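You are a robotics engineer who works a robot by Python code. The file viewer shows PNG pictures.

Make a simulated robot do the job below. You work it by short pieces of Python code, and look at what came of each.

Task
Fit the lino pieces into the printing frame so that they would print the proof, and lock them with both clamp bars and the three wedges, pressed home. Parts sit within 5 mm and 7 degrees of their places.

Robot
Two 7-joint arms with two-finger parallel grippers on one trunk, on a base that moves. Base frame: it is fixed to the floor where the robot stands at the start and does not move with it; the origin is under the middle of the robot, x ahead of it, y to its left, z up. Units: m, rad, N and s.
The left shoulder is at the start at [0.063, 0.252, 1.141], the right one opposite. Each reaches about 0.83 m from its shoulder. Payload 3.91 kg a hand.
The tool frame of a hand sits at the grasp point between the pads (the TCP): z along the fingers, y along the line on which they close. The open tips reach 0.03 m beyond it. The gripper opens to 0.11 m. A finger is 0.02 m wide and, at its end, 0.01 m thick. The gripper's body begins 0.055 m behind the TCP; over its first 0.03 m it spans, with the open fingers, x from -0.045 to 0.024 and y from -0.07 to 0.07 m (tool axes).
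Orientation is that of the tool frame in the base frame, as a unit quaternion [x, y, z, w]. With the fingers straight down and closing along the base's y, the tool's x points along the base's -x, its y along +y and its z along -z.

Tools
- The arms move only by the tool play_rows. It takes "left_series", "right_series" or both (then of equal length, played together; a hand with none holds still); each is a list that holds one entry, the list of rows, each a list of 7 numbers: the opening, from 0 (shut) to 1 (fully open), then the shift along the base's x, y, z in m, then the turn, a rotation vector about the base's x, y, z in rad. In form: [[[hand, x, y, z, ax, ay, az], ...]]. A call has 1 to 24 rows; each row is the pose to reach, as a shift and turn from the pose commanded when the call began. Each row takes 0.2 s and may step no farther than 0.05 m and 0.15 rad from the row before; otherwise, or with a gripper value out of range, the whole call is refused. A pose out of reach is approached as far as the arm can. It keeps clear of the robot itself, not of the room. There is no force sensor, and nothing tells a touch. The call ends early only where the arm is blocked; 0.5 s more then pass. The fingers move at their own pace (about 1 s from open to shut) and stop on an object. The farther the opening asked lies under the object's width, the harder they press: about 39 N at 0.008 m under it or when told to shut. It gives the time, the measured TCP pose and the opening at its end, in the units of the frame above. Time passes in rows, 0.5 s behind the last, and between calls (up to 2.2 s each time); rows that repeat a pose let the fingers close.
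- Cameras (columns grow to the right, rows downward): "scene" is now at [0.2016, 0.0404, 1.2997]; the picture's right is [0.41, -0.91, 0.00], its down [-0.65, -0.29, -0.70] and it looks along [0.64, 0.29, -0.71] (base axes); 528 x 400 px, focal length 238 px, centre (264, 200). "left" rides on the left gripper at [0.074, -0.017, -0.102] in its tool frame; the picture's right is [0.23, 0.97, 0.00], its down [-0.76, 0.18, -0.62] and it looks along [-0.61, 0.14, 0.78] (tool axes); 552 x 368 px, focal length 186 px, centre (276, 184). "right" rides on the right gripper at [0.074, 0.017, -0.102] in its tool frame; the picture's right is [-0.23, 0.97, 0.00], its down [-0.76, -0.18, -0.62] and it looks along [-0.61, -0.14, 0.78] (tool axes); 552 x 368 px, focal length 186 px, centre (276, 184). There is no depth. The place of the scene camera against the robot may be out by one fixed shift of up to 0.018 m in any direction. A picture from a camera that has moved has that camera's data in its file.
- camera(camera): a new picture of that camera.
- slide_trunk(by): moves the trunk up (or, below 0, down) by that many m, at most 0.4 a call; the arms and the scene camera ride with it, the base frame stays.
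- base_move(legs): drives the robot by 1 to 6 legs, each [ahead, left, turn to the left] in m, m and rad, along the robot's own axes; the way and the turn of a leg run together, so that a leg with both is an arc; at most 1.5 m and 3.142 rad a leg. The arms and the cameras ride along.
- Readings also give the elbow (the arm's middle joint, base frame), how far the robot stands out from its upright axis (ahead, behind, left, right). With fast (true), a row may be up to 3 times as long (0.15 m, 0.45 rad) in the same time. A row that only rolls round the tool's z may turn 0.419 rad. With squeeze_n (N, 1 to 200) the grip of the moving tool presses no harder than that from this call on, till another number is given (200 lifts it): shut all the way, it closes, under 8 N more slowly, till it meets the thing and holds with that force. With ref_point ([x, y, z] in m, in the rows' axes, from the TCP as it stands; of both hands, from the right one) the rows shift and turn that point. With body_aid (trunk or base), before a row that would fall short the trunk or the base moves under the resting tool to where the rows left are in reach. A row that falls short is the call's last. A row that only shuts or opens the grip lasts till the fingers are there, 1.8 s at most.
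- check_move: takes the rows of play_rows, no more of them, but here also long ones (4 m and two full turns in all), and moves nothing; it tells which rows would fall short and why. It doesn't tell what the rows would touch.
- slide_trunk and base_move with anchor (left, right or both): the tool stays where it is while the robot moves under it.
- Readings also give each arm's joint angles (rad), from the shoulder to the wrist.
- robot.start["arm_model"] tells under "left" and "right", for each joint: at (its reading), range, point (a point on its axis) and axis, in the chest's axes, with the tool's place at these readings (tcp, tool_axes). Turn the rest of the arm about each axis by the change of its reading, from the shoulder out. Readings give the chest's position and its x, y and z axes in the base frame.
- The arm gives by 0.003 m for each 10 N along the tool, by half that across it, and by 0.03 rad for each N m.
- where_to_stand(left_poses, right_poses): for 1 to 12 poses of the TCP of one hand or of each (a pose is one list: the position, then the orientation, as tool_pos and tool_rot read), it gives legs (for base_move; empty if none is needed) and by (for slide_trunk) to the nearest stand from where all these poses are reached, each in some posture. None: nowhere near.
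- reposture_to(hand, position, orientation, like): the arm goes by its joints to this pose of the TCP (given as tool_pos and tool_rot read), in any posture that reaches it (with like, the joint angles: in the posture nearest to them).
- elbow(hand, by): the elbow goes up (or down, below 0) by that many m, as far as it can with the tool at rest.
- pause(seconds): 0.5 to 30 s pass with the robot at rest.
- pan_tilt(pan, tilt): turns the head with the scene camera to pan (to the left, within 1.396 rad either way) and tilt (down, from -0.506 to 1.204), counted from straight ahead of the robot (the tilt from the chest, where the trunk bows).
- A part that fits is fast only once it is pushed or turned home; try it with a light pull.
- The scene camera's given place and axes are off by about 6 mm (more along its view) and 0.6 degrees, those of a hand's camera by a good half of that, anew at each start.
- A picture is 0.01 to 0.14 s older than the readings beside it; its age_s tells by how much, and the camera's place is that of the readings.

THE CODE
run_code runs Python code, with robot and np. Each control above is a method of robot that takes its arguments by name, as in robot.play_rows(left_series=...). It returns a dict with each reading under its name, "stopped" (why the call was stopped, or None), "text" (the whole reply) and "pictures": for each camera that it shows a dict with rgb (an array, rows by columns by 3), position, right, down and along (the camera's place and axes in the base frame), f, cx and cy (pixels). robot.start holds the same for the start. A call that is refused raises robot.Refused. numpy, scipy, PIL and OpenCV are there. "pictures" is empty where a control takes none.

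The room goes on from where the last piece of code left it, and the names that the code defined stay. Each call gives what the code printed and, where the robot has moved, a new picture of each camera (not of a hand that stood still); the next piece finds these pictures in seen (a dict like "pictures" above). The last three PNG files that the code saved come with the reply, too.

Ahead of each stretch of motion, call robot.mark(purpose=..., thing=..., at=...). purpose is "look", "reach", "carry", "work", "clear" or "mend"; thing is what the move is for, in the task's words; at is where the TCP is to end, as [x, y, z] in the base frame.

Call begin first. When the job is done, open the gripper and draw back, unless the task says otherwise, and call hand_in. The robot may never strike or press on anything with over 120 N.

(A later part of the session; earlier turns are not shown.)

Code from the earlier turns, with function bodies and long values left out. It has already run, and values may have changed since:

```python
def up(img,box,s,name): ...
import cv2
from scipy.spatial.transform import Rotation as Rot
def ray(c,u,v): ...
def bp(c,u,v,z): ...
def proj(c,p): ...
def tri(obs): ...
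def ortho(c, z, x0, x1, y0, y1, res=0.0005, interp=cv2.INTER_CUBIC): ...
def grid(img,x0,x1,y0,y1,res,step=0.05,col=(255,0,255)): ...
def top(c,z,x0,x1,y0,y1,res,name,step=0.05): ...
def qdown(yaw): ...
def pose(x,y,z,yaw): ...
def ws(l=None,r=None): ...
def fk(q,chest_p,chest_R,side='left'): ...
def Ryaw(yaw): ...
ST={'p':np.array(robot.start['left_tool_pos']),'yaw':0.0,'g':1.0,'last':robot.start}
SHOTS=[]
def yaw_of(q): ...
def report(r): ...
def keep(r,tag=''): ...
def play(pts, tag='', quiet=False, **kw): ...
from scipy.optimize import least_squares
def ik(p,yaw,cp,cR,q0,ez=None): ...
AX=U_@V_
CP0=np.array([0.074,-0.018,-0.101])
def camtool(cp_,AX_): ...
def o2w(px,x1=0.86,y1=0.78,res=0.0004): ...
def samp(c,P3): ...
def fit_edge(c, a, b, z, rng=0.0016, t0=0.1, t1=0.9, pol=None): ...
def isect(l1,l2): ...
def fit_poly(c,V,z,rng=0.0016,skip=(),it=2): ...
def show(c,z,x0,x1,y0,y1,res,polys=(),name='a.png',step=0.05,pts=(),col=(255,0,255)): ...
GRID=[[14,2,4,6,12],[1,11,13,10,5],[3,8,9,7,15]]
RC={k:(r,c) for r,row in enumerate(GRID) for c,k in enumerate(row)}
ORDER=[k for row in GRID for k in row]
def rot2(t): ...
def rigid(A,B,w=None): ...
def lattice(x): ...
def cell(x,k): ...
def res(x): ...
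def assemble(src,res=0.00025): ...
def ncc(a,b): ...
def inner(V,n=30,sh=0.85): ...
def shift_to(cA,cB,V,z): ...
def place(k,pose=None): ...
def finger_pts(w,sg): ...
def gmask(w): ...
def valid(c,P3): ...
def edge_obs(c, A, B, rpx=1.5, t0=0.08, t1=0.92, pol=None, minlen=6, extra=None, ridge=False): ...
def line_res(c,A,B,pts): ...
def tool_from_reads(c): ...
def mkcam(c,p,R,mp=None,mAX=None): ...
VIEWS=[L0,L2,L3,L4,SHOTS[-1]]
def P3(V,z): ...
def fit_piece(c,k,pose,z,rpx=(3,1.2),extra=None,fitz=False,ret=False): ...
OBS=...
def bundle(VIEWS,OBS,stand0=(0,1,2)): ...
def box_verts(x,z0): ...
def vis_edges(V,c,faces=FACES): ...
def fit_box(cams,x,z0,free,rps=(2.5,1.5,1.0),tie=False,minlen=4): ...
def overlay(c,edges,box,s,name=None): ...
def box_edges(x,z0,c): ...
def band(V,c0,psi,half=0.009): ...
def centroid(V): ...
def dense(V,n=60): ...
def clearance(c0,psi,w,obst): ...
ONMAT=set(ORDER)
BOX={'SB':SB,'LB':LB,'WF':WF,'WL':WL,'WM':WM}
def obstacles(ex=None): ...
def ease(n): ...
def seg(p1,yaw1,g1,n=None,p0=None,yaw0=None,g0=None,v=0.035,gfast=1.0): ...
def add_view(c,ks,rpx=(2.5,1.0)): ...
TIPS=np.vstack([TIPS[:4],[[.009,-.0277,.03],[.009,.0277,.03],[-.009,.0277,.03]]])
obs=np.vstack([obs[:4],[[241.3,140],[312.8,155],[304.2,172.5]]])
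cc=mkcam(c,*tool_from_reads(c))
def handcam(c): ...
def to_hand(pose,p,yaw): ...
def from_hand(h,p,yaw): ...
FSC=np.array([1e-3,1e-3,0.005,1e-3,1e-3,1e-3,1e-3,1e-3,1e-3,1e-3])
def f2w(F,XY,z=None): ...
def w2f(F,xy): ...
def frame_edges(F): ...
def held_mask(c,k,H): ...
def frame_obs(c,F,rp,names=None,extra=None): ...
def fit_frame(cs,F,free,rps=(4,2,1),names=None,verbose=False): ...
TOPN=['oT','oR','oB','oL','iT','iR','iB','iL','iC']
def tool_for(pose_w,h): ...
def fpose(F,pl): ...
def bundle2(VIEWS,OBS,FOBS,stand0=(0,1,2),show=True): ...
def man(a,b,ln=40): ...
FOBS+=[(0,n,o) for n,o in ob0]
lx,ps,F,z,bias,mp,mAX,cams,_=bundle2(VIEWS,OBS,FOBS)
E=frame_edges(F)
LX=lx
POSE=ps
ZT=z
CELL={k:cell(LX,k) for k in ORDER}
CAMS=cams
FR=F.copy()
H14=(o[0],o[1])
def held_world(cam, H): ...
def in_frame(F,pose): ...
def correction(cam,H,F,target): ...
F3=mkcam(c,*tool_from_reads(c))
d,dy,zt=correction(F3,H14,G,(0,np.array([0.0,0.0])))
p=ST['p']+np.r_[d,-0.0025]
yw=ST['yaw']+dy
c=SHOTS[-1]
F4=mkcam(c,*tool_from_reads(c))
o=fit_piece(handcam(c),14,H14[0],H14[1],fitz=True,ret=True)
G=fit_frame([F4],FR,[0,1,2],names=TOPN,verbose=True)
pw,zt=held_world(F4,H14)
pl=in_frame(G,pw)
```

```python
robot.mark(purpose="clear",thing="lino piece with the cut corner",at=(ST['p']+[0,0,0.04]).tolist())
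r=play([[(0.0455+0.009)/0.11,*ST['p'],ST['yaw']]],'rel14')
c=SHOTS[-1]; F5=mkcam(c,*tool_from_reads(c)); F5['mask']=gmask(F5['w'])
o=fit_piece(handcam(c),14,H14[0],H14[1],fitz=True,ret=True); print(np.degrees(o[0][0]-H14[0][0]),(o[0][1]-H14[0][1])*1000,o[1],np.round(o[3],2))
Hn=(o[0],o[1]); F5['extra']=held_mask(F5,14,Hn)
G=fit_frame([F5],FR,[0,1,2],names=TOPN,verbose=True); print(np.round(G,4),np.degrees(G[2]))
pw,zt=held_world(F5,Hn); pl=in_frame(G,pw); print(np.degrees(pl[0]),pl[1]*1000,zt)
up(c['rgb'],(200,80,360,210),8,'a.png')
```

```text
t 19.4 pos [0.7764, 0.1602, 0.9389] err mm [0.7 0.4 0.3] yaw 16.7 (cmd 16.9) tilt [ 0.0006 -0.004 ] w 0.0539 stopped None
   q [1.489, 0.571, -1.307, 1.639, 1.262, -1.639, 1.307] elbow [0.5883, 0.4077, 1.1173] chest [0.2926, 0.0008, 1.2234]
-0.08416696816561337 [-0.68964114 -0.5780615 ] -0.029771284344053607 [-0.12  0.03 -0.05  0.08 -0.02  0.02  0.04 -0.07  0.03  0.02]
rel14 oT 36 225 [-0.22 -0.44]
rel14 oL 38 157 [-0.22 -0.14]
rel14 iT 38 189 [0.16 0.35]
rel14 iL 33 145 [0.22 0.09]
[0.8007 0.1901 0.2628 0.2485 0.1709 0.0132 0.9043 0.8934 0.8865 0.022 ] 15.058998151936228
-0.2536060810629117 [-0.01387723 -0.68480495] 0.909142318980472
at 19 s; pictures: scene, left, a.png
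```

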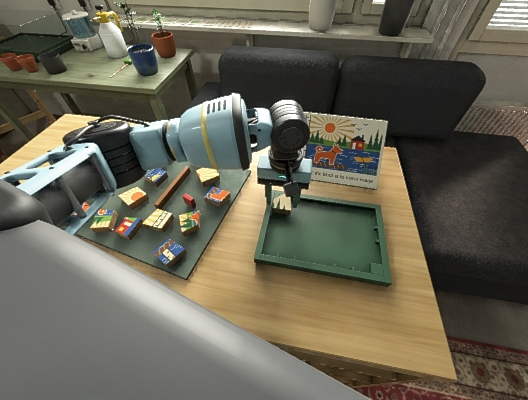

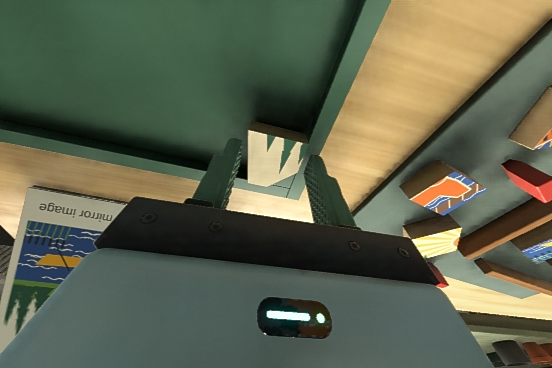

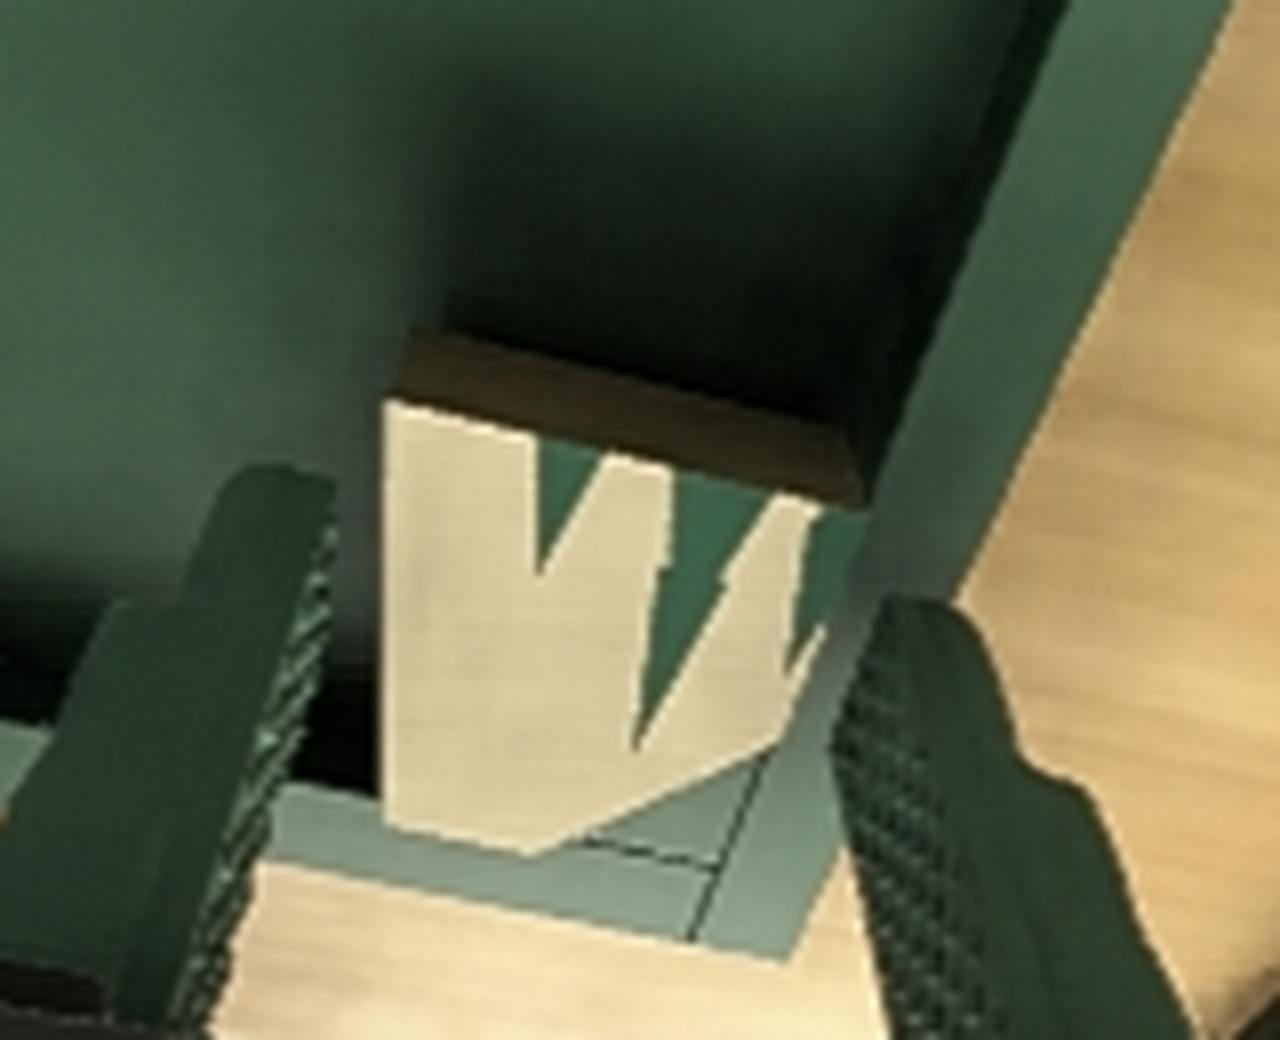

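```python
CMD={'hover14':([0.548,0.396,1.01],-72.3),'at14':([0.54211,0.39988,0.93324],-69.638),'lift14':([0.54211,0.39988,0.97824],-69.638),'frame1':([0.72,0.125,1.005],17.63),'frame2':([0.771402,0.156159,0.962],17.07),
     'low14':([0.771402+0.002742,0.156159-0.000793,0.962+0.9150-0.93594],16.705),'set14':(ST['p'].tolist(),np.degrees(ST['yaw'])),'rel14':(ST['p'].tolist(),np.degrees(ST['yaw']))}
for c in SHOTS:
    if c['tag'] in CMD: c['cp']=np.array(CMD[c['tag']][0]); c['cyaw']=np.radians(CMD[c['tag']][1])
_old=tool_from_reads
for c in SHOTS:
    if 'cp' in c:
        Mc=np.array([c['right'],c['down'],c['along']]).T@AX; U_,_,V_=np.linalg.svd(Mc); Rc_=Rot.from_matrix(U_@V_); Rk=Ryaw(c['cyaw'])
        pc=c['position']-Rk.as_matrix()@np.array([0.0735,-0.0182,-0.1012])
        print(c['tag'],'tool',np.round((c['tp']-c['cp'])*1000,1),np.round((Rot.from_quat(c['tq'])*Rk.inv()).as_rotvec()*1000,1),'cam',np.round((pc-c['cp'])*1000,1),np.round((Rc_*Rk.inv()).as_rotvec()*1000,1))
```

```text
hover14 tool [ 0.1  1.  -0.2] [ 6.  -1.9 -2.3] cam [ 0.7 -0.9  1.1] [ 4.6 -0.8 -6.4]
at14 tool [ 0.6 -0.3 -0.8] [-2.3 -3.3 -2.8] cam [ 0.4  0.  -0.4] [-2.  -2.1 -5.4]
lift14 tool [ 1.1  0.1 -1.1] [-1.1 -1.6 -2.8] cam [1.3 0.  0.4] [ 1.  -2.2 -4.3]
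frame1 tool [ 1.5  0.4 -0.4] [-8.5  2.7 -6.7] cam [0.3 1.9 0.1] [-3.8 -1.4 -5.7]
frame2 tool [-1.1  3.6 -0.4] [-4.3  1.4  3.1] cam [-1.1  2.8 -0.7] [-6.  -0.2  1.7]
low14 tool [ 0.7 -0.4 -0.3] [ 1.4  4.2 -0.4] cam [-0.3 -1.1 -0.2] [ 3.2  3.4 -1.5]
set14 tool [0.8 0.1 0.3] [ 1.4  4.3 -3. ] cam [-1.1  0.5  0.5] [ 2.6  3.6 -3.1]
rel14 tool [0.7 0.4 0.3] [-4.  -0.6 -3. ] cam [-0.2  1.2  0.4] [-5.1 -2.5 -4.4]
at 19 s; pictures: none, as the robot has not moved
```

```python
def shift_img(a,b,box):
    A=cv2.cvtColor(a['rgb'],cv2.COLOR_RGB2GRAY).astype(np.float32);B=cv2.cvtColor(b['rgb'],cv2.COLOR_RGB2GRAY).astype(np.float32)
    m=np.zeros(A.shape,np.uint8); m[box[1]:box[3],box[0]:box[2]]=1
    W=np.eye(2,3,dtype=np.float32); cc,W=cv2.findTransformECC(A,B,W,cv2.MOTION_TRANSLATION,(3,100,1e-6),m,1); return np.round(W[:,2],2)
a,b=SHOTS[-2],SHOTS[-1]
for box in [(400,160,490,215),(495,90,550,200),(10,185,80,300),(480,290,550,360),(250,280,340,340)]: print(box,shift_img(a,b,box))
Pt=np.array([[0.73,0.32,0.909],[0.68,0.37,0.92],[0.92,0.03,0.92],[1.5,2,0.9]])
print(proj(b,Pt)-proj(a,Pt))
```

```text
(400, 160, 490, 215) [1.12 0.87]
(495, 90, 550, 200) [2.34 1.16]
(10, 185, 80, 300) [ 1.93 -1.6 ]
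(480, 290, 550, 360) [2.06 2.44]
(250, 280, 340, 340) [ 0.03 -0.01]
[[ 3.4443267  -0.1554174 ]
 [ 6.2110649   0.17134456]
 [ 2.06732501 -2.22760007]
 [ 2.30691755  2.29066258]]
at 19 s; pictures: none, as the robot has not moved
```

```python
FR=np.array([0.8017,0.1918,0.2625,0.252,0.173,0.0135,0.901,0.8892,0.885,0.022])
for c,Fc in ((SHOTS[-3],F3),(SHOTS[-1],F5)):
    add_view(c,[7,4],rpx=(2,1)); vi=len(VIEWS)-1
    G=fit_frame([Fc],FR,[0,1,2],names=TOPN); FOBS+=[(vi,n,o) for n,o in frame_obs(Fc,G,1.0,TOPN,Fc['extra'])]
FOBS=[o for o in FOBS if o[0]!=0]
c0=dict(CAMS[0]); c0['mask']=gmask(0.11); c0['mask'][:,:78]=0
FOBS+=[(0,n,o) for n,o in frame_obs(c0,FR,2.0,['oB','bB','oR','iT','oT'])]
import inspect
def bundle3(VIEWS,OBS,FOBS,stand0=(0,1,2),show=True):
    nL=len(LX); nv=len(VIEWS); T0=[tool_from_reads(c) for c in VIEWS]
    def unpack(x):
        lx=LX+x[:nL]*1e-3; i=nL
        ps={k:(POSE[k][0]+x[i+3*j]*0.03,POSE[k][1]+x[i+3*j+1:i+3*j+3]*1e-3) for j,k in enumerate(ORDER)}; i+=45
        F=FR+x[i:i+10]*FSC; i+=10
        z=ZT+x[i]*1e-3; bias=x[i+1]; i+=2
        mp=CP0+x[i:i+3]*1e-3; mAX=AX@Rot.from_rotvec(x[i+3:i+6]*1e-3).as_matrix().T; pri=[x[i:i+3]/2.5,x[i+3:i+6]/4.5]; i+=6
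        b=x[i:i+3]; pri.append(b/np.array([1.5,1.5,2])); i+=3
        pri.append([(F[7]-(z-0.02)-0.0004)/0.0004])
        cams=[]
        for v in range(nv):
            p,R=T0[v]; d=x[i:i+6]; i+=6; pri+=[d[:3]/0.7,d[3:]/1.3]
            p=p+d[:3]*1e-3; R=Rot.from_rotvec(d[3:]*1e-3)*R
            if v in stand0:
                Rb=Rot.from_rotvec([0,0,b[2]*1e-3]); p=Rb.apply(p)+[b[0]*1e-3,b[1]*1e-3,0]; R=Rb*R
            cams.append(mkcam(VIEWS[v],p,R,mp,mAX))
        return lx,ps,F,z,bias,mp,mAX,cams,np.concatenate(pri)
    def f(x):
        lx,ps,F,z,bias,mp,mAX,cams,pri=unpack(x)
        Vs={k:P3(cell(lx,k)@rot2(ps[k][0]).T+ps[k][1],z) for k in ORDER}; E=frame_edges(F)
        e=[(line_res(cams[v],Vs[k][i],Vs[k][(i+1)%len(Vs[k])],o['p'])-bias)*min(1,o['len']/25)**0.5/0.25 for v,k,i,o in OBS]
        e+=[line_res(cams[v],E[n][0],E[n][1],o['p'])*min(1.0,o['len']/40)**.5*min(1,o['sc']/15)/0.3 for v,n,o in FOBS]
        e.append((proj(camtool(mp,mAX),TIPS)-obs).ravel()/0.5)
        return np.concatenate(e+[pri,x[:nL+55]*0.02])
    s=least_squares(f,np.zeros(nL+55+2+6+3+6*nv),loss='soft_l1',f_scale=1.5,max_nfev=15)
    C=np.linalg.inv(s.jac.T@s.jac); sd=np.sqrt(np.diag(C))
    print('z,bias,mount,base',np.round(s.x[nL+55:nL+66],2),'sd',np.round(sd[nL+55:nL+66],2),'frame sd',np.round(sd[nL+45:nL+55],2))
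    if show: print(np.round(s.x[nL+66:].reshape(-1,6),2))
    return unpack(s.x)
lx,ps,F,z,bias,mp,mAX,cams,_=bundle3(VIEWS,OBS,FOBS)
print(np.round(lx[:4]*1000,1),z,mp,np.round(F,4))
E=frame_edges(F)
for v,n,o in FOBS: print(v,n,np.round(line_res(cams[v],E[n][0],E[n][1],o['p']),2),end='; ')
print(); print('seam corner',w2f(F,bp(cams[-1],200+720/8,80+868/8,F[6]))*1000,w2f(F,bp(cams[-2],200+738/8,80+883/8,F[6]))*1000)
```

```text
z,bias,mount,base [ 0.08  0.12  0.81  1.2  -0.23 -2.3   2.47  4.64 -0.09 -0.64  0.16] sd [0.57 0.04 0.33 0.28 0.51 0.82 1.   1.7  0.83 0.9  1.1 ] frame sd [0.56 0.48 0.37 0.8  0.49 0.1  0.69 0.67 1.2  1.69]
[[-0.21 -0.91 -0.38 -0.5   0.25  0.85]
 [ 0.19  1.   -0.04  0.39  0.25  0.22]
 [ 0.   -0.17  0.29 -0.18 -0.15 -0.87]
 [-0.84 -0.55 -0.05  0.31  0.16 -1.  ]
 [ 0.13 -0.04 -0.28 -1.02  0.29 -0.12]
 [ 0.31  0.42  0.3   0.7  -0.28  0.36]
 [ 0.32  0.42  0.19 -0.04 -0.24 -0.04]
 [-0.08 -0.5   0.08  1.16 -1.58  0.91]
 [ 0.76 -0.71 -0.02 -1.07  0.76 -0.68]
 [-0.31  0.75 -0.01  0.16  0.16 -0.1 ]
 [-0.31  0.32 -0.09 -0.09  0.33  0.33]]
[227.7 147.8  21.8  21.7] 0.9087515884259764 [ 0.07481408 -0.01680083 -0.10123192] [0.8031 0.1925 0.2588 0.2538 0.1744 0.0133 0.9003 0.8891 0.881  0.0224]
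7 oT [-0.11  0.04]; 7 oR [0.13 0.04]; 7 oB [0.03 0.24]; 7 oL [0.03 0.3 ]; 7 iT [0.11 0.16]; 7 iR [-0.21 -0.48]; 7 iB [-0.19 -0.07]; 7 iL [0.04 0.01]; 7 iC [ 0.02 -0.02]; 8 oT [-0.05 -0.16]; 8 oL [0.09 0.03]; 8 iT [0.23 0.37]; 8 iL [-0.06 -0.11]; 8 iR [ 0.55 -0.6 ]; 8 fR [-0.23  0.23]; 8 fT [-0.25 -0.08]; 7 fR [ 0.49 -0.01]; 7 fT [-0.18 -0.08]; 9 oT [-0.06 -0.38]; 9 oL [ 0.1  -0.14]; 9 iT [0.19 0.26]; 9 iL [-0.03 -0.12]; 10 oT [-0.13 -0.37]; 10 oL [ 0.09 -0.11]; 10 iT [0.16 0.38]; 10 iL [ 0.05 -0.15]; 0 oT [-2.67 -2.3 ]; 0 oR [0.13 0.19]; 0 oB [-0.12  0.1 ]; 0 bB [-0.14  0.14]; 0 iT [-0.01  0.45]; 
seam corner [ 0.03387026 -0.01440046] [ 0.09919685 -0.5689005 ]
at 19 s; pictures: none, as the robot has not moved
```

```python
LX=lx; POSE=ps; ZT=z; ZM=ZT-0.02; BIAS=bias; MOUNT={'p':mp,'AX':mAX}; CELL={k:cell(LX,k) for k in ORDER}; CAMS=cams; FR=F.copy()
ZP=FR[7]+0.02
pw,zt=held_world(CAMS[-1],Hn); PLACED={14:in_frame(FR,pw)}; print(PLACED,zt); ONMAT.discard(14)
def play(pts,tag='',quiet=False,**kw):
    pts=np.array(pts,float); r=None
    n=len(pts); nc=int(np.ceil(n/24)); per=int(np.ceil(n/nc))
    for i in range(0,n,per):
        ch=pts[i:i+per]
        rows=[[float(np.clip(a[0],0,1)),*[float(b) for b in a[1:4]-ST['p']],0.0,0.0,float(a[4]-ST['yaw'])] for a in ch]
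        if n>4:
            t=robot.check_move(left_series=[rows])['text']
            if 'every row is in reach' not in t: raise RuntimeError(t)
        r=robot.play_rows(left_series=[rows],**kw)
        ST['p']=ch[-1][1:4].copy(); ST['yaw']=float(ch[-1][4]); ST['g']=float(ch[-1][0])
        if r['stopped']:
            keep(r,tag); raise RuntimeError('STOPPED '+r['text'])
    if not quiet: report(r)
    c=keep(r,tag); c['cp']=ST['p'].copy(); c['cyaw']=ST['yaw']
    return r
def cam_now(c=None):
    c=SHOTS[-1] if c is None else c
    cc=mkcam(c,*tool_from_reads(c)); cc['mask']=gmask(c['w']); return cc
def travel(p1,yaw1,g1,zt=0.985,rise=0.028,side=None):
    p0=ST['p'].copy(); y0=ST['yaw']; g0=ST['g']; p1=np.array(p1,float)
    rows=[[g0,p0[0],p0[1],p0[2]+rise*0.35,y0],[g0,p0[0],p0[1],p0[2]+rise,y0]]
    D=np.linalg.norm(p1[:2]-p0[:2]); need=max(D/0.044,abs(yaw1-y0)/0.146,2.0)
    m=max(0,int(np.ceil(need-2.2))); w=np.array([0.35,0.75]+[1]*m+[0.75,0.35]); s=np.cumsum(w)/w.sum(); n=len(s)
    z0=p0[2]+rise
    for i,si in enumerate(s):
        a=min(1,(i+1)/2.5); b=np.clip((i+1-(n-3))/3,0,1)
        zz=z0+(zt-z0)*(1-(1-a)**2); zz=zz+(p1[2]-zz)*b
        xy=p0[:2]+(p1[:2]-p0[:2])*si
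        if side is not None: xy=xy+np.array(side)*np.sin(np.pi*si)
        rows.append([g0+(g1-g0)*min(1,si*1.5),*xy,zz,y0+(yaw1-y0)*si])
    return rows
def edge_dirs(k):
    V=CELL[k]; d=[V[(i+1)%4]-V[i] for i in range(4)]
    an=np.array([np.arctan2(a[1],a[0]) for a in d])-np.radians([-90,180,90,0]); return (an+np.pi)%(2*np.pi)-np.pi
# grip: axis, tool yaw relative to the piece's up direction (deg), shift along the faces (m)
def grasp(k,pose=None,spec=None):
    ax,base,sh=GRIP[k] if spec is None else spec; pose=POSE[k] if pose is None else pose
    an=edge_dirs(k); rel=np.radians(base)+((an[0]+an[2])/2 if ax=='TB' else (an[1]+an[3])/2)
    V=place(k,pose); psi=pose[0]+rel; c0=centroid(V)+sh*np.array([np.cos(psi),np.sin(psi)])
    g,w=band(V,c0,psi); return g,w,psi,rel
GRIP={}
left=set(ONMAT)
for k in ORDER[1:]:
    ob={j:place(j) for j in left if j!=k}; ob.update({n:box_verts(b,ZM)[4:,:2] for n,b in BOX.items()})
    for spec in (('LR',0,0),('TB',-90,0)):
        g,w,psi,rel=grasp(k,spec=spec); an=np.degrees(edge_dirs(k))
        print(k,spec[0],'nonpar %.1f'%abs(an[0]-an[2] if spec[0]=='TB' else an[1]-an[3]),'w %.1f'%(w*1000),'pick %.0f place %.0f'%(np.degrees(psi),np.degrees(rel+FR[2])),[(float(a),b) for a,b in clearance(g,psi,w+0.009,ob)])
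    left.discard(k)
```

```text
{14: (np.float64(-3.973034476451032e-05), array([-0.00317237, -0.00203576]))} 0.9090542780275644
2 LR nonpar 10.4 w 44.1 pick 4 place 19 [(26.8, 3), (20.8, 1)]
2 TB nonpar 8.6 w 52.3 pick -94 place -79 [(29.4, 5), (17.9, 'LB')]
4 LR nonpar 1.4 w 50.4 pick -125 place 13 [(27.5, 'SB'), (58.7, 7)]
4 TB nonpar 5.0 w 52.8 pick -211 place -73 [(28.0, 'SB'), (15.8, 7)]
6 LR nonpar 8.3 w 46.8 pick 160 place 9 [(44.6, 3), (29.7, 'SB')]
6 TB nonpar 2.2 w 49.4 pick 77 place -74 [(21.2, 3), (14.9, 10)]
12 LR nonpar 10.4 w 47.5 pick 1 place 10 [(12.4, 13), (4.9, 11)]
12 TB nonpar 3.9 w 47.1 pick -81 place -73 [(28.6, 11), (14.3, 'SB')]
1 LR nonpar 2.2 w 46.6 pick -91 place 14 [(10.1, 'WL'), (39.5, 'LB')]
1 TB nonpar 2.2 w 46.0 pick -178 place -73 [(37.6, 'WL'), (26.1, 5)]
11 LR nonpar 19.5 w 47.6 pick 103 place 22 [(36.7, 'SB'), (33.0, 10)]
11 TB nonpar 10.8 w 42.5 pick 3 place -78 [(62.4, 10), (3.9, 10)]
13 LR nonpar 12.8 w 46.8 pick 142 place 26 [(9.3, 'WM'), (31.1, 15)]
13 TB nonpar 14.8 w 45.1 pick 39 place -78 [(40.9, 'WM'), (31.8, 15)]
10 LR nonpar 2.3 w 41.6 pick -150 place 18 [(13.8, 9), (70.5, 9)]
10 TB nonpar 6.5 w 52.1 pick -244 place -76 [(32.3, 9), (50.8, 9)]
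5 LR nonpar 2.1 w 49.9 pick -18 place 16 [(32.7, 9), (13.5, 'WL')]
5 TB nonpar 6.2 w 57.1 pick -108 place -74 [(13.6, 8), (57.9, 'WL')]
3 LR nonpar 5.1 w 43.7 pick -96 place 12 [(61.1, 'SB'), (23.4, 'LB')]
3 TB nonpar 3.2 w 53.5 pick -182 place -74 [(46.9, 'LB'), (23.1, 'SB')]
8 LR nonpar 4.2 w 49.4 pick 3 place 8 [(26.1, 9), (69.3, 'WL')]
8 TB nonpar 2.2 w 55.6 pick -79 place -74 [(48.6, 9), (36.8, 'WL')]
9 LR nonpar 14.3 w 51.3 pick 0 place 13 [(143.8, 'SB'), (92.5, 'WL')]
9 TB nonpar 9.7 w 54.4 pick -92 place -80 [(141.7, 'WL'), (102.8, 'WL')]
7 LR nonpar 1.1 w 40.6 pick -87 place 20 [(28.7, 'WM'), (71.2, 'WM')]
7 TB nonpar 4.4 w 48.1 pick -184 place -77 [(34.5, 'WM'), (70.8, 'WM')]
15 LR nonpar 6.0 w 47.0 pick -99 place 18 [(146.2, 'SB'), (90.9, 'WM')]
15 TB nonpar 2.3 w 45.4 pick -194 place -76 [(99.4, 'SB'), (136.7, 'WM')]
at 19 s; pictures: none, as the robot has not moved
```

```python
GRIP={2:('TB',-90,0),4:('LR',0,0),6:('TB',-90,0),12:('TB',-90,0),1:('LR',0,0),11:('TB',-90,0),13:('TB',-90,0),10:('LR',0,0),5:('LR',0,0),3:('LR',0,0),8:('LR',0,0),9:('TB',-90,0),7:('LR',0,0),15:('LR',0,0)}
NAME={14:'lino piece with the cut corner',2:'lino piece with the birds',4:'lino piece with the sun rays',6:'lino piece with the sun',12:'lino piece with the birch top',1:'lino piece with the fir trees',11:'lino piece with the house',13:"lino piece with the dog's head",10:"lino piece with the dog's tail",5:'lino piece with the birch middle',3:'lino piece with the reeds',8:'lino piece with the boat',9:"lino piece with the dog's front leg",7:"lino piece with the dog's hind leg",15:'lino piece with the birch foot'}
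DEPTH=0.0052
def wrapto(a,ref): return ref+(a-ref+np.pi)%(2*np.pi)-np.pi
def loc_mat(cc,ks):
    # refine the tool pose of a view against the pieces on the mat
    for rp in (3.0,1.2):
        ob=[]
        for k in ks:
            V=P3(place(k),ZT)
            if valid(cc,V).sum()<2 or np.linalg.norm(V.mean(0)[:2]-cc['position'][:2])>0.22: continue
            for i in range(len(V)):
                o=edge_obs(cc,V[i],V[(i+1)%len(V)],rp,extra=cc.get('extra'))
                if o and not o['edge']: ob.append((V[i],V[(i+1)%len(V)],o))
        p0,R0_=tool_from_reads(cc)
        mk=lambda d:mkcam(cc,p0+d[:3]*1e-3,Rot.from_rotvec(d[3:]*1e-3)*R0_)
        def f(d):
            c2=mk(d); return np.concatenate([(line_res(c2,a,b,o['p'])-BIAS)*min(1,o['len']/25)**.5*min(1,o['sc']/30)/0.3 for a,b,o in ob]+[d[:3]/1.0,d[3:]/1.8])
        s=least_squares(f,np.zeros(6),loss='soft_l1'); cc=mk(s.x)
    return cc,s.x
def goto_pick(k,zt=0.982):
    g,w,psi,rel=grasp(k); psi=wrapto(psi,np.radians(-45))
    robot.mark(purpose="reach",thing=NAME[k],at=[*map(float,g),float(ZT+0.03-DEPTH)])
    play(travel([*g,0.960],psi,(w+0.010)/0.11,zt=zt),'hover%d'%k)
    return look_pick(k)
def look_pick(k):
    cc,dx=loc_mat(cam_now(),ONMAT); print('view corr',np.round(dx,1))
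    o=fit_piece(cc,k,POSE[k],ZT,rpx=(2,1.2),ret=True); print('piece moved',round(np.degrees(o[0][0]-POSE[k][0]),2),np.round((place(k,o[0]).mean(0)-place(k).mean(0))*1000,2),np.round(o[3],2))
    g,w,psi,rel=grasp(k,o[0]); psi=wrapto(psi,ST['yaw'])
    print('clear',[(float(a),b) for a,b in clearance(g,psi,w+0.010,obstacles(k))],'w',round(w,4),'corr',np.round((g-cc['TP'][:2])*1000,1))
    ST['pick']=dict(k=k,cc=cc,pose=o[0],g=g,w=w,psi=psi)
    V=P3(place(k,o[0]),ZT); overlay(cc,[(V[i-1],V[i]) for i in range(len(V))],(205,75,345,195),6,'a.png')
goto_pick(2)
```

```text
t 23.5 pos [0.7113, 0.6169, 0.9603] err mm [-1.9  1.9  0.3] yaw -94.5 (cmd -94.5) tilt [0.0029 0.0027] w 0.0623 stopped None
   q [1.482, 1.351, -1.293, 1.307, 1.517, -1.452, -1.7] elbow [0.4104, 0.5694, 1.1888] chest [0.2928, 0.0008, 1.2233]
view corr [-0.  -0.6  0.7  1.1  1.9  2.6]
piece moved -0.47 [-0.02  0.03] [-0.71 -0.33 -0.15  0.1  -0.24 -1.29  0.26 -0.17]
clear [(28.9, 5), (17.4, 'LB')] w 0.0523 corr [ 0.3 -1.9]
at 23 s; pictures: scene, left, a.png
```

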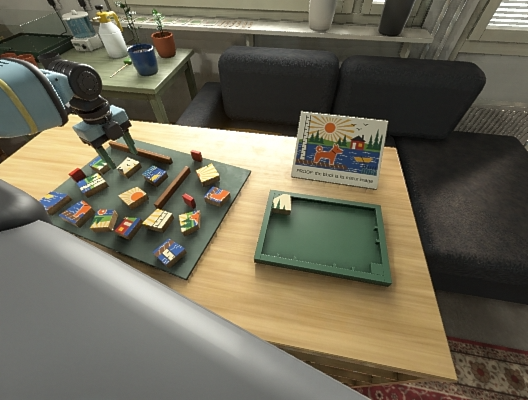

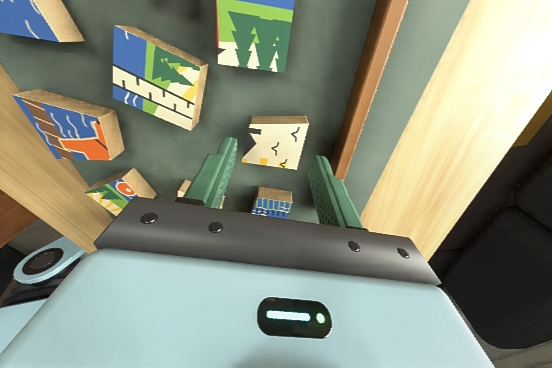

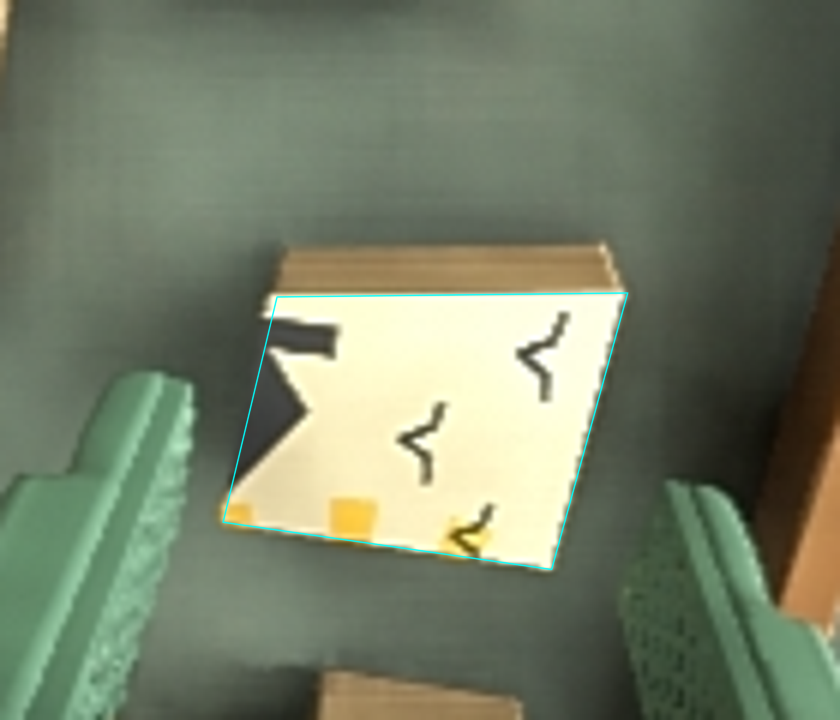

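```python
import time
def add_view2(c,cc,ks,rp=2.0,maxd=0.2):
    VIEWS.append(c); vi=len(VIEWS)-1
    for k in ks:
        V=P3(place(k),ZT)
        if np.linalg.norm(V.mean(0)[:2]-cc['position'][:2])>maxd: continue
        for i in range(len(V)):
            o=edge_obs(cc,V[i],V[(i+1)%len(V)],rp,extra=cc.get('extra'),minlen=12)
            if o and not o['edge']: OBS.append((vi,k,i,o))
def refit(show=False):
    global LX,POSE,ZT,ZM,BIAS,MOUNT,CELL,CAMS,FR,ZP
    t=time.time(); lx,ps,F,z,bias,mp,mAX,cams,_=bundle3(VIEWS,OBS,FOBS,show=show)
    print('lattice change',np.round(np.abs(lx-LX).max()*1000,2),np.round(lx[:4]*1000,1),round(z,4),np.round(F,4),'%.0fs'%(time.time()-t))
    LX=lx; POSE=ps; ZT=z; ZM=ZT-0.02; BIAS=bias; MOUNT={'p':mp,'AX':mAX}; CELL={k:cell(LX,k) for k in ORDER}; CAMS=cams; FR=F.copy(); ZP=FR[7]+0.02
def bad_edges(th=0.6):
    D={}
    for v,k,i,o in OBS:
        V=P3(place(k),ZT); e=line_res(CAMS[v],V[i],V[(i+1)%len(V)],o['p'])-BIAS
        D.setdefault((k,i),[]).append((v,np.round(e,1).tolist()))
    for key,l in D.items():
        if np.median([max(map(abs,e)) for v,e in l])>th: print(key,l)
add_view2(SHOTS[-1],ST['pick']['cc'],ONMAT); refit(); bad_edges(0.45)
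look_pick(2)
```

```text
z,bias,mount,base [-0.05  0.16  0.72  1.22 -0.28 -1.78  3.07  3.63 -0.27 -0.79 -0.23] sd [0.54 0.04 0.33 0.27 0.51 0.73 0.96 1.57 0.79 0.88 1.05] frame sd [0.54 0.46 0.34 0.78 0.48 0.1  0.67 0.65 1.17 1.69]
lattice change 1.01 [226.7 147.3  21.6  21.5] 0.9087 [0.803  0.1928 0.2599 0.254  0.1744 0.0133 0.9002 0.8891 0.8808 0.0224] 42s
(10, 1) [(0, [-1.7, -1.6]), (2, [-1.7, -1.9]), (3, [0.2, 0.1])]
(9, 0) [(0, [-0.2, 0.5]), (2, [-0.6, -0.8]), (11, [0.1, 0.3])]
(9, 3) [(0, [-0.2, 0.4]), (1, [-1.1, 0.6]), (2, [-0.3, 0.1]), (11, [0.4, -0.6])]
(1, 3) [(1, [0.4, -1.3]), (2, [0.4, -1.2]), (3, [-0.1, -0.4]), (11, [-0.1, -0.0])]
(8, 0) [(1, [-0.7, -0.1]), (2, [-0.3, -0.4])]
(2, 2) [(3, [-0.1, -1.2]), (11, [-0.1, -1.5])]
(7, 2) [(3, [0.3, -0.3]), (7, [-2.0, -1.8]), (8, [-0.7, 0.9]), (9, [-0.9, 0.8]), (10, [-0.8, 0.7])]
view corr [-0.3 -0.7  0.3 -0.5  1.2  1.8]
piece moved -0.01 [ 0.05 -0.01] [-0.5  -0.22 -0.08  0.05 -0.15 -1.26  0.14 -0.09]
clear [(29.2, 5), (18.4, 'LB')] w 0.0519 corr [ 0.3 -1.7]
at 23 s; pictures: a.png
```

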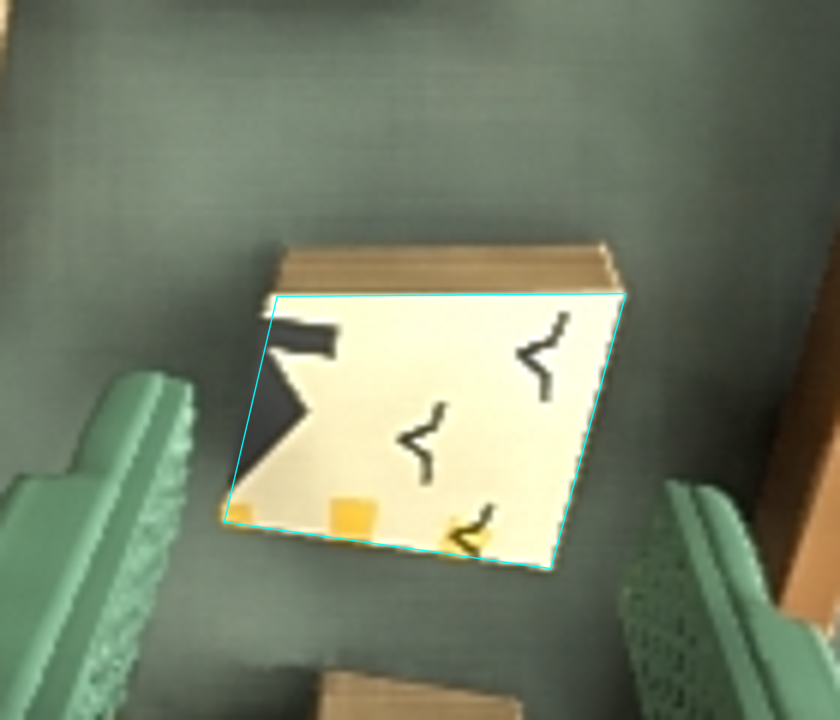

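```python
from scipy.ndimage import maximum_filter1d
def edge_obs(c,A,B,rpx=1.5,t0=0.06,t1=0.94,pol=None,minlen=6,extra=None,ns=60):
    ts=np.linspace(t0,t1,ns); Pn=A+(B-A)*ts[:,None]; ok=valid(c,Pn)
    uv=proj(c,Pn)
    if extra is not None:
        ok&=extra[np.clip(uv[:,1].astype(int),0,367),np.clip(uv[:,0].astype(int),0,551)]==0
    if ok.sum()<8: return None
    uv=uv[ok]; Ln=np.linalg.norm(uv[-1]-uv[0])
    if Ln<minlen: return None
    d=(uv[-1]-uv[0])/Ln; n=np.array([d[1],-d[0]]); s=(uv-uv[0])@d/Ln
    st=0.05; kr=int(rpx/st); pad=24; offs=np.arange(-kr-pad,kr+pad+1)*st
    img=c.get('f32')
    if img is None: img=c['f32']=c['rgb'].astype(np.float32)
    def f(Q): return cv2.remap(img,(Q[...,0]-0.5).astype(np.float32),(Q[...,1]-0.5).astype(np.float32),cv2.INTER_CUBIC)
    Q=uv[:,None]+offs[None,:,None]*n
    D=f(Q-0.6*n)-f(Q+0.6*n); G=np.linalg.norm(D,axis=-1)
    if pol is not None: G=G*(np.sign(D.sum(-1))*pol>0)
    Gn=(G/(maximum_filter1d(G,2*pad+1,axis=1)+12))**1.5*(1+G/400)
    Gn=Gn[:,pad:-pad]; G=G[:,pad:-pad]; ks=np.arange(-kr,kr+1)
    idx=np.rint(kr+ks[:,None,None]*(1-s)+ks[None,:,None]*s).astype(int); ar=np.arange(len(s))
    sc=Gn[ar[None,None,:],idx].mean(-1); i,j=np.unravel_index(sc.argmax(),sc.shape)
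    w=np.where(ok)[0]
    return dict(p=np.array([uv[0]+ks[i]*st*n,uv[-1]+ks[j]*st*n]),sc=(G[ar,idx[i,j]]**0.8).mean(),q=sc.max(),len=Ln*ok.sum()/(w[-1]-w[0]+1),edge=max(abs(ks[i]),abs(ks[j]))==kr)
for c in VIEWS: c['mask']=gmask(c['w'])
def redetect(rp=2.0):
    global OBS
    new=[]
    for v,k,i,o in OBS:
        V=P3(place(k),ZT); cc=CAMS[v]; cc['mask']=VIEWS[v]['mask']
        px=np.linalg.norm(proj(cc,V[i])-proj(cc,V[(i+1)%len(V)]))
        o=edge_obs(cc,V[i],V[(i+1)%len(V)],rp if px>35 else 1.2,minlen=10)
        if o and not o['edge'] and o['q']>0.45: new.append((v,k,i,o))
    print(len(OBS),len(new)); OBS=new
redetect(2.2); refit(); bad_edges(0.45); look_pick(2)
```

```text
258 237
z,bias,mount,base [ 0.06  0.18  0.77  1.15 -0.38 -1.62  3.09  2.92 -0.07 -1.06 -0.09] sd [0.54 0.04 0.33 0.28 0.51 0.72 0.92 1.54 0.79 0.88 1.05] frame sd [0.54 0.46 0.34 0.77 0.48 0.1  0.67 0.65 1.16 1.69]
lattice change 0.55 [226.4 147.5  21.7  21.7] 0.9088 [0.8029 0.1928 0.2607 0.2541 0.1743 0.0133 0.9003 0.8892 0.881  0.0225] 38s
(9, 0) [(0, [-0.2, 0.6]), (2, [-0.6, -0.8]), (11, [0.0, 0.2])]
(8, 2) [(1, [-0.5, -0.4])]
(2, 2) [(3, [-0.2, -1.6]), (11, [-0.1, 0.1])]
view corr [-0.4 -0.7  0.1 -1.   1.7  0.8]
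piece moved -0.07 [-0.03  0.01] [-0.02  0.02  0.02 -0.09 -0.24  0.21  0.08 -0.14]
clear [(28.5, 5), (19.1, 'LB')] w 0.0522 corr [-0.3 -1.5]
at 23 s; pictures: a.png
```

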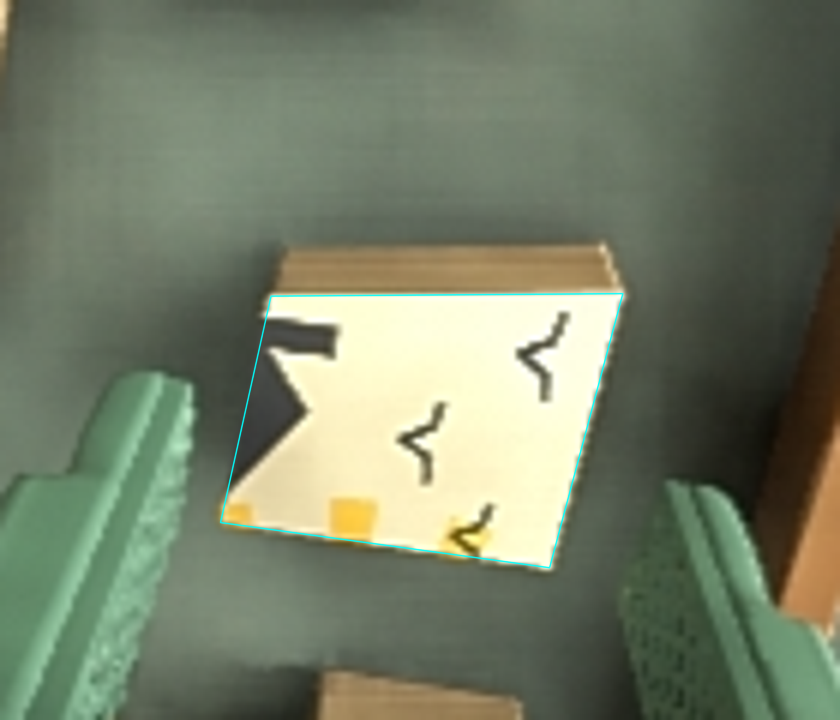

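```python
GAP=0.0005
def nominal(k): r,c=RC[k]; return (0.0,np.array([-GAP*(r+1),-GAP*(c+1)]))
def fit_held(c,k,h,z):
    hc=handcam(c); hc['mask']=gmask(c['w']-0.001)
    hc['mask']=cv2.erode(hc['mask'],np.ones((5,5),np.uint8))
    o=fit_piece(hc,k,h,z,rpx=(2.5,1.2,1.0),fitz=True,ret=True); return (o[0],o[1]),o
def pick_and_carry(k,marg=(0.006,0.006),zh=0.966):
    pk=ST['pick']; assert pk['k']==k; cc=pk['cc']
    p=ST['p']+np.r_[pk['g']-cc['TP'][:2],0]; p[2]=ZT+0.03-DEPTH+0.5*(ST['p'][2]-cc['TP'][2])
    yw=ST['yaw']+(pk['psi']-wrapto(yaw_of(cc['TR'].as_quat()),pk['psi']))*0.5+(pk['psi']-ST['yaw'])*0.5; go=ST['g']
    play([[go,p[0],p[1],p[2]+0.016,yw],[go,p[0],p[1],p[2]+0.005,yw],[go,*p,yw]],'at%d'%k,quiet=True)
    r=play([[0,*p,yw]],'closed%d'%k,quiet=True,squeeze_n=15)
    h0=to_hand(pk['pose'],np.r_[pk['g'],0],pk['psi'])
    H,o=fit_held(SHOTS[-1],k,h0,-0.025)
    print('closed w',r['left_grip_width'],'expected',round(pk['w'],4),'in hand: dyaw %.2f'%np.degrees(H[0][0]-h0[0]),np.round((place(k,H[0]).mean(0)-place(k,h0).mean(0))*1000,1),'depth %.1f'%((0.03+H[1])*1000),np.round(o[3],2))
    if abs(r['left_grip_width']-pk['w'])>0.004 or not 0.0032<0.03+H[1]<0.008: raise RuntimeError('check grip')
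    ONMAT.discard(k); ST['H']=H
    t=nominal(k); xy,yaw=tool_for(fpose(FR,(0,t[1]-np.array(marg))),H[0]); yaw=wrapto(yaw,np.radians(-45))
    robot.mark(purpose="carry",thing=NAME[k],at=[*map(float,tool_for(fpose(FR,t),H[0])[0]),0.938])
    play(travel([*xy,zh],yaw,0,zt=0.985,rise=0.032),'over%d'%k)
    return look_place(k)
def placed_w(j,F=None,pl=None): return place(j,fpose(FR if F is None else F,PLACED[j] if pl is None else pl))
def prism_mask(c,V,z1,z0,dil=5):
    m=np.zeros((368,552),np.uint8); Pn=np.vstack([P3(V,z1),P3(V,z0)])
    if ((Pn-c['position'])@c['along']).min()<0.02: return m
    cv2.fillConvexPoly(m,cv2.convexHull(np.rint(np.clip(proj(c,Pn),-2000,2000)-0.5).astype(np.int32)),1); return cv2.dilate(m,np.ones((dil,dil),np.uint8))
def free_edges(j):
    r,c=RC[j]; nb=[(r-1,c),(r,c+1),(r+1,c),(r,c-1)]; ids=[0,1,2,3] if j!=14 else [1,2,3,4]
    out=[i for i,(a,b) in zip(ids,nb) if not(0<=a<3 and 0<=b<5 and GRID[a][b] in PLACED)]
    return out+([0] if j==14 else [])
EXTRA_OCC=[]
def loc_frame(c,hm=None,sig_piece=0.7,loose=(),verbose=False,sig_frame=0.25):
    # tool pose, frame pose and poses of the placed pieces from one picture
    cc=cam_now(c); p0,R0_=cc['TP'],cc['TR']; F=FR.copy(); PL=dict(PLACED); js=list(PLACED)
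    hm=np.zeros((368,552),np.uint8) if hm is None else hm
    x=np.zeros(9+3*len(js)); cen={j:centroid(CELL[j]) for j in js}
    def un(x):
        c2=mkcam(cc,p0+x[:3]*1e-3,Rot.from_rotvec(x[3:6]*1e-3)*R0_); F=FR.copy(); F[:3]+=x[6:9]*[1e-3,1e-3,0.005]
        PL={}
        for i,j in enumerate(js):
            d=x[9+3*i:12+3*i]; t=PLACED[j][0]+d[0]*0.03; m=rot2(PLACED[j][0])@cen[j]+PLACED[j][1]+d[1:]*1e-3
            PL[j]=(t,m-rot2(t)@cen[j])
        return c2,F,PL
    sg=np.concatenate([[1.0]*3,[1.8]*3,[sig_frame]*3]+[[3.0 if j in loose else sig_piece]*3 for j in js])
    for it,rp in enumerate((4.0,2.2,1.1)):
        c2,F,PL=un(x); occ=hm.copy()
        for V,z1,z0 in EXTRA_OCC: occ|=prism_mask(c2,V,z1,z0)
        ex=occ.copy()
        for j in js: ex|=prism_mask(c2,placed_w(j,F,PL[j]),ZP,FR[7],5 if it else 9)
        fo=[(n,o) for n,o in frame_obs(c2,F,rp,['oT','oR','oB','oL','iT','iR','iB','iL'],ex) if not o['edge'] and o['q']>0.45]
        po=[]
        for j in js:
            V=P3(placed_w(j,F,PL[j]),ZP)
            for i in free_edges(j):
                o=edge_obs(c2,V[i],V[(i+1)%len(V)],min(rp,3.0),extra=occ,minlen=10)
                if o and not o['edge'] and o['q']>0.45: po.append((j,i,o))
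        def f(x):
            c2,F,PL=un(x); E=frame_edges(F); Vs={j:P3(placed_w(j,F,PL[j]),ZP) for j in js}
            e=[(line_res(c2,E[n][0],E[n][1],o['p'])-(0.2 if n[0]=='i' else -0.1))*min(1,o['len']/40)**.5*min(1,o['sc']/15)/0.3 for n,o in fo]
            e+=[(line_res(c2,Vs[j][i],Vs[j][(i+1)%len(Vs[j])],o['p'])-BIAS*min(1,o['sc']/50))*min(1,o['len']/30)**.5*min(1,o['sc']/25)/0.25 for j,i,o in po]
            return np.concatenate(e+[x/sg])
        s=least_squares(f,x,loss='soft_l1',f_scale=1.5); x=s.x
    c2,F,PL=un(x); n=2*(len(fo)+len(po))
    print('loc: corr',np.round(x[:6],1),'frame',np.round(x[6:9],2),'nobs',[n_ for n_,o in fo],len(po),'rms %.2f'%(np.sqrt(np.mean(s.fun[:n]**2))*0.27),'max %.1f'%(np.abs(s.fun[:n]).max()*0.27))
    return c2,F,PL,sorted(set(j for j,i,o in po))
def offs(k,pl):
    m=centroid(CELL[k]); return 'dX %.1f dY %.1f rot %.1f'%(*((rot2(pl[0])@m+pl[1]-m)*1000),np.degrees(pl[0]))
def look_place(k,loose=()):
    c=SHOTS[-1]; H,o=fit_held(c,k,*ST['H']); H0=ST['H']
    print('held: dyaw %.2f'%np.degrees(H[0][0]-H0[0][0]),np.round((place(k,H[0]).mean(0)-place(k,H0[0]).mean(0))*1000,1),'depth %.1f'%((0.03+H[1])*1000),np.round(o[3],2))
    ST['H']=H; c2,F,PL,seenj=loc_frame(c,held_mask(c,k,H),loose=loose); PLACED.update(PL)
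    pw,zt=held_world(c2,H); pl=in_frame(F,pw); ST['loc']=(c2,F,pl,zt)
    print('held at',offs(k,pl),'top z %.4f'%zt,'| others:',[(j,offs(j,PL[j])) for j in seenj])
    draw_frame(c2,F,k,H)
def draw_frame(c2,F,k=None,H=None,box=(150,20,400,215),s=5,name='a.png'):
    ed=[(a,b) for n,(a,b,_) in frame_edges(F).items() if n[0] in 'oi']
    for j in PLACED: V=P3(placed_w(j,F),ZP); ed+=[(V[i-1],V[i]) for i in range(len(V))]
    if H is not None:
        V=P3(place(k,H[0]),H[1]); V=c2['TP']+(c2['TR']*Ryaw(0).inv()).apply(V); ed+=[(V[i-1],V[i]) for i in range(len(V))]
    ed=[(a,b) for a,b in ed if min((a-c2['position'])@c2['along'],(b-c2['position'])@c2['along'])>0.01]
    overlay(c2,ed,box,s,name)
pick_and_carry(2)
```

```text
closed w 0.0519 expected 0.0522 in hand: dyaw 1.04 [-2.1 -0. ] depth 4.9 [ 0.05 -0.21  0.16  0.01 -0.21  0.04  0.03  0.09]
t 28.9 pos [0.7919, 0.1126, 0.9686] err mm [ 1.1 -1.1  2.6] yaw -80.3 (cmd -80.2) tilt [-0.0011 -0.0043] w 0.0519 stopped None
   q [1.588, 0.436, -1.342, 1.531, 1.318, -1.662, -0.349] elbow [0.615, 0.3648, 1.1354] chest [0.293, 0.0008, 1.2228]
held: dyaw 0.33 [0. 0.] depth 5.0 [-0.18  0.27  0.24 -0.26 -0.13  0.12  0.07 -0.08]
loc: corr [ 0.2  1.3 -0.7 -0.4  1.1 -0.7] frame [-0.01 -0.06  0.06] nobs ['oT', 'oB', 'oL', 'iT', 'iB', 'iL'] 5 rms 0.38 max 1.0
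held at dX -4.6 dY -7.2 rot 0.1 top z 0.9433 | others: [(14, 'dX -4.1 dY -2.4 rot -0.3')]
at 29 s; pictures: scene, left, a.png
```

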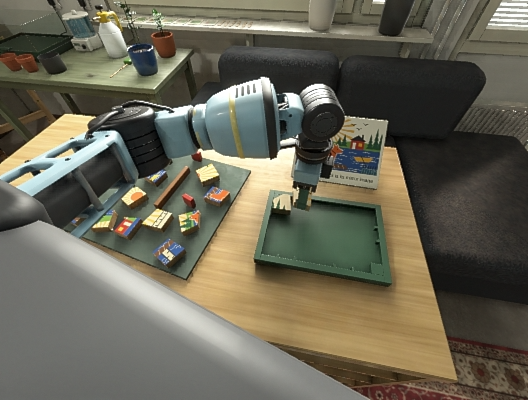

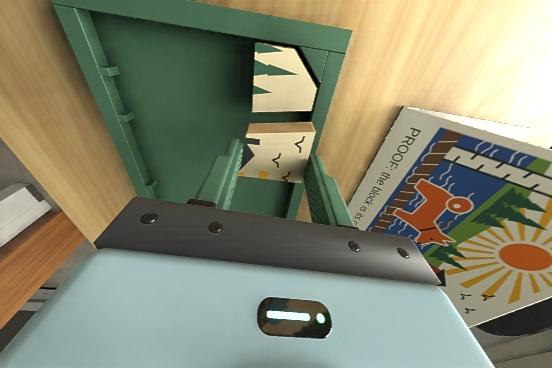

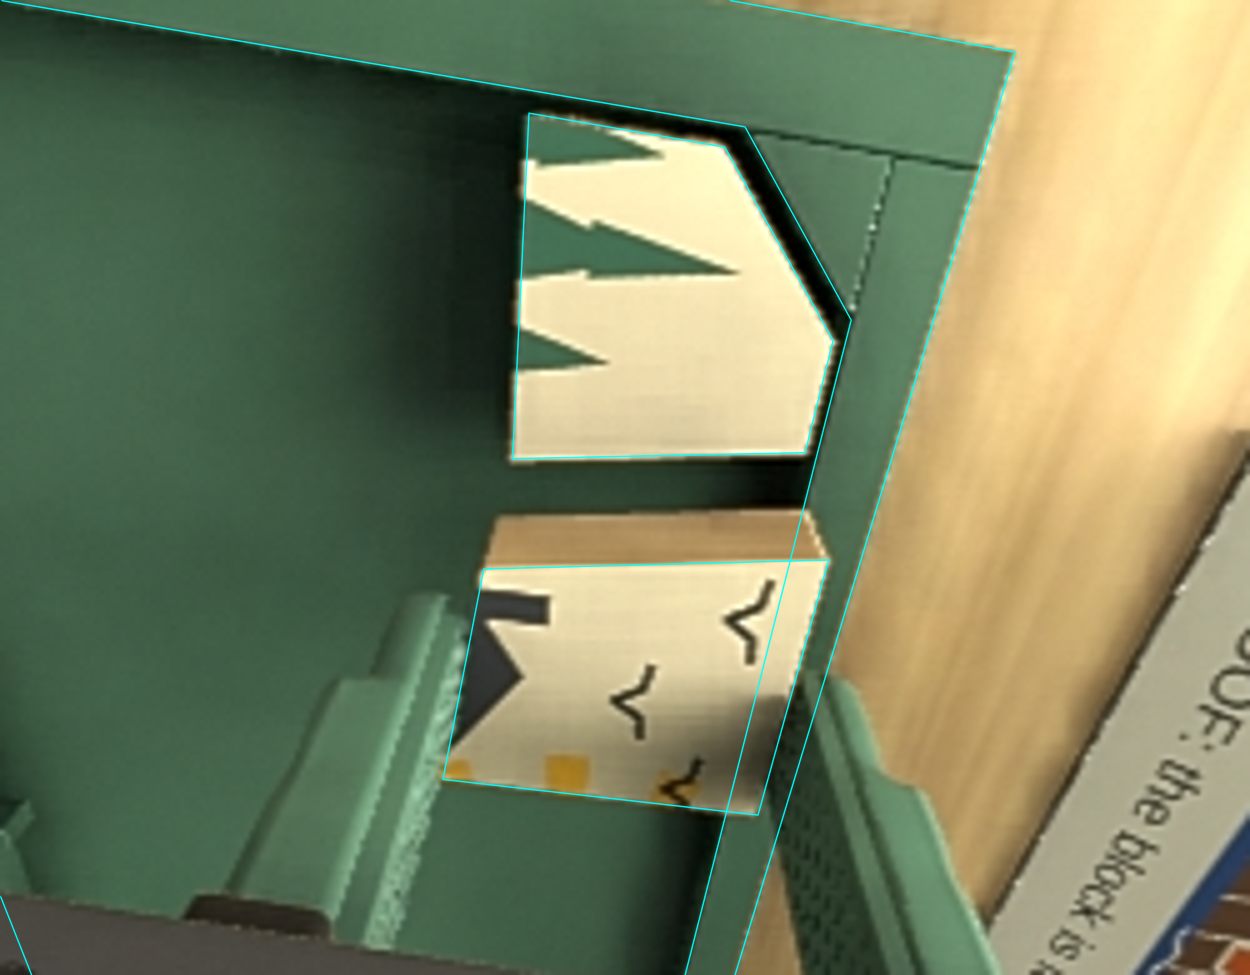

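```python
r=robot.camera(camera='left'); report(r)
c2,F,pl,zt=ST['loc']; c=SHOTS[-1]
print(shift_img(c,r['pictures']['left'],(60,10,240,120)),shift_img(c,r['pictures']['left'],(400,120,540,220)))
ex=held_mask(c,2,ST['H'])|prism_mask(c2,placed_w(14,F),ZP,FR[7])
VIEWS.append(c); c['mask']=gmask(c['w']); vi=len(VIEWS)-1
fo=frame_obs(c2,F,1.5,['oT','oB','oL','iT','iB','iL'],ex); E=frame_edges(F)
print([(n,round(o['len']),np.round(line_res(c2,E[n][0],E[n][1],o['p']),2).tolist()) for n,o in fo])
FOBS=[o for o in FOBS if not(o[0]==0 and o[1]=='oT')]+[(vi,n,o) for n,o in fo]
refit(show=True); E=frame_edges(FR)
for v,n,o in FOBS: print(v,n,np.round(line_res(CAMS[v],E[n][0],E[n][1],o['p']),2),end='; ')
cc=CAMS[-1]; cc['mask']=c['mask']
o=fit_piece(cc,14,fpose(FR,PLACED[14]),ZP,fitz=True,ret=True); print('\n14:',offs(14,in_frame(FR,o[0])),o[1],np.round(o[3],2))
print('seam',w2f(FR,bp(cc,150+891/5,20+157/5,FR[6]))*1000)
```

```text
Traceback (most recent call last):
  File "code50", line 2, in <module>
    r=robot.camera(camera='left'); report(r)
                                   ~~~~~~^^^
  File "code11", line 9, in report
    M=Rot.from_quat(r['left_tool_rot']).as_matrix()
                    ~^^^^^^^^^^^^^^^^^
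KeyError: 'left_tool_rot'
at 29 s; pictures: none, as the robot has not moved
```

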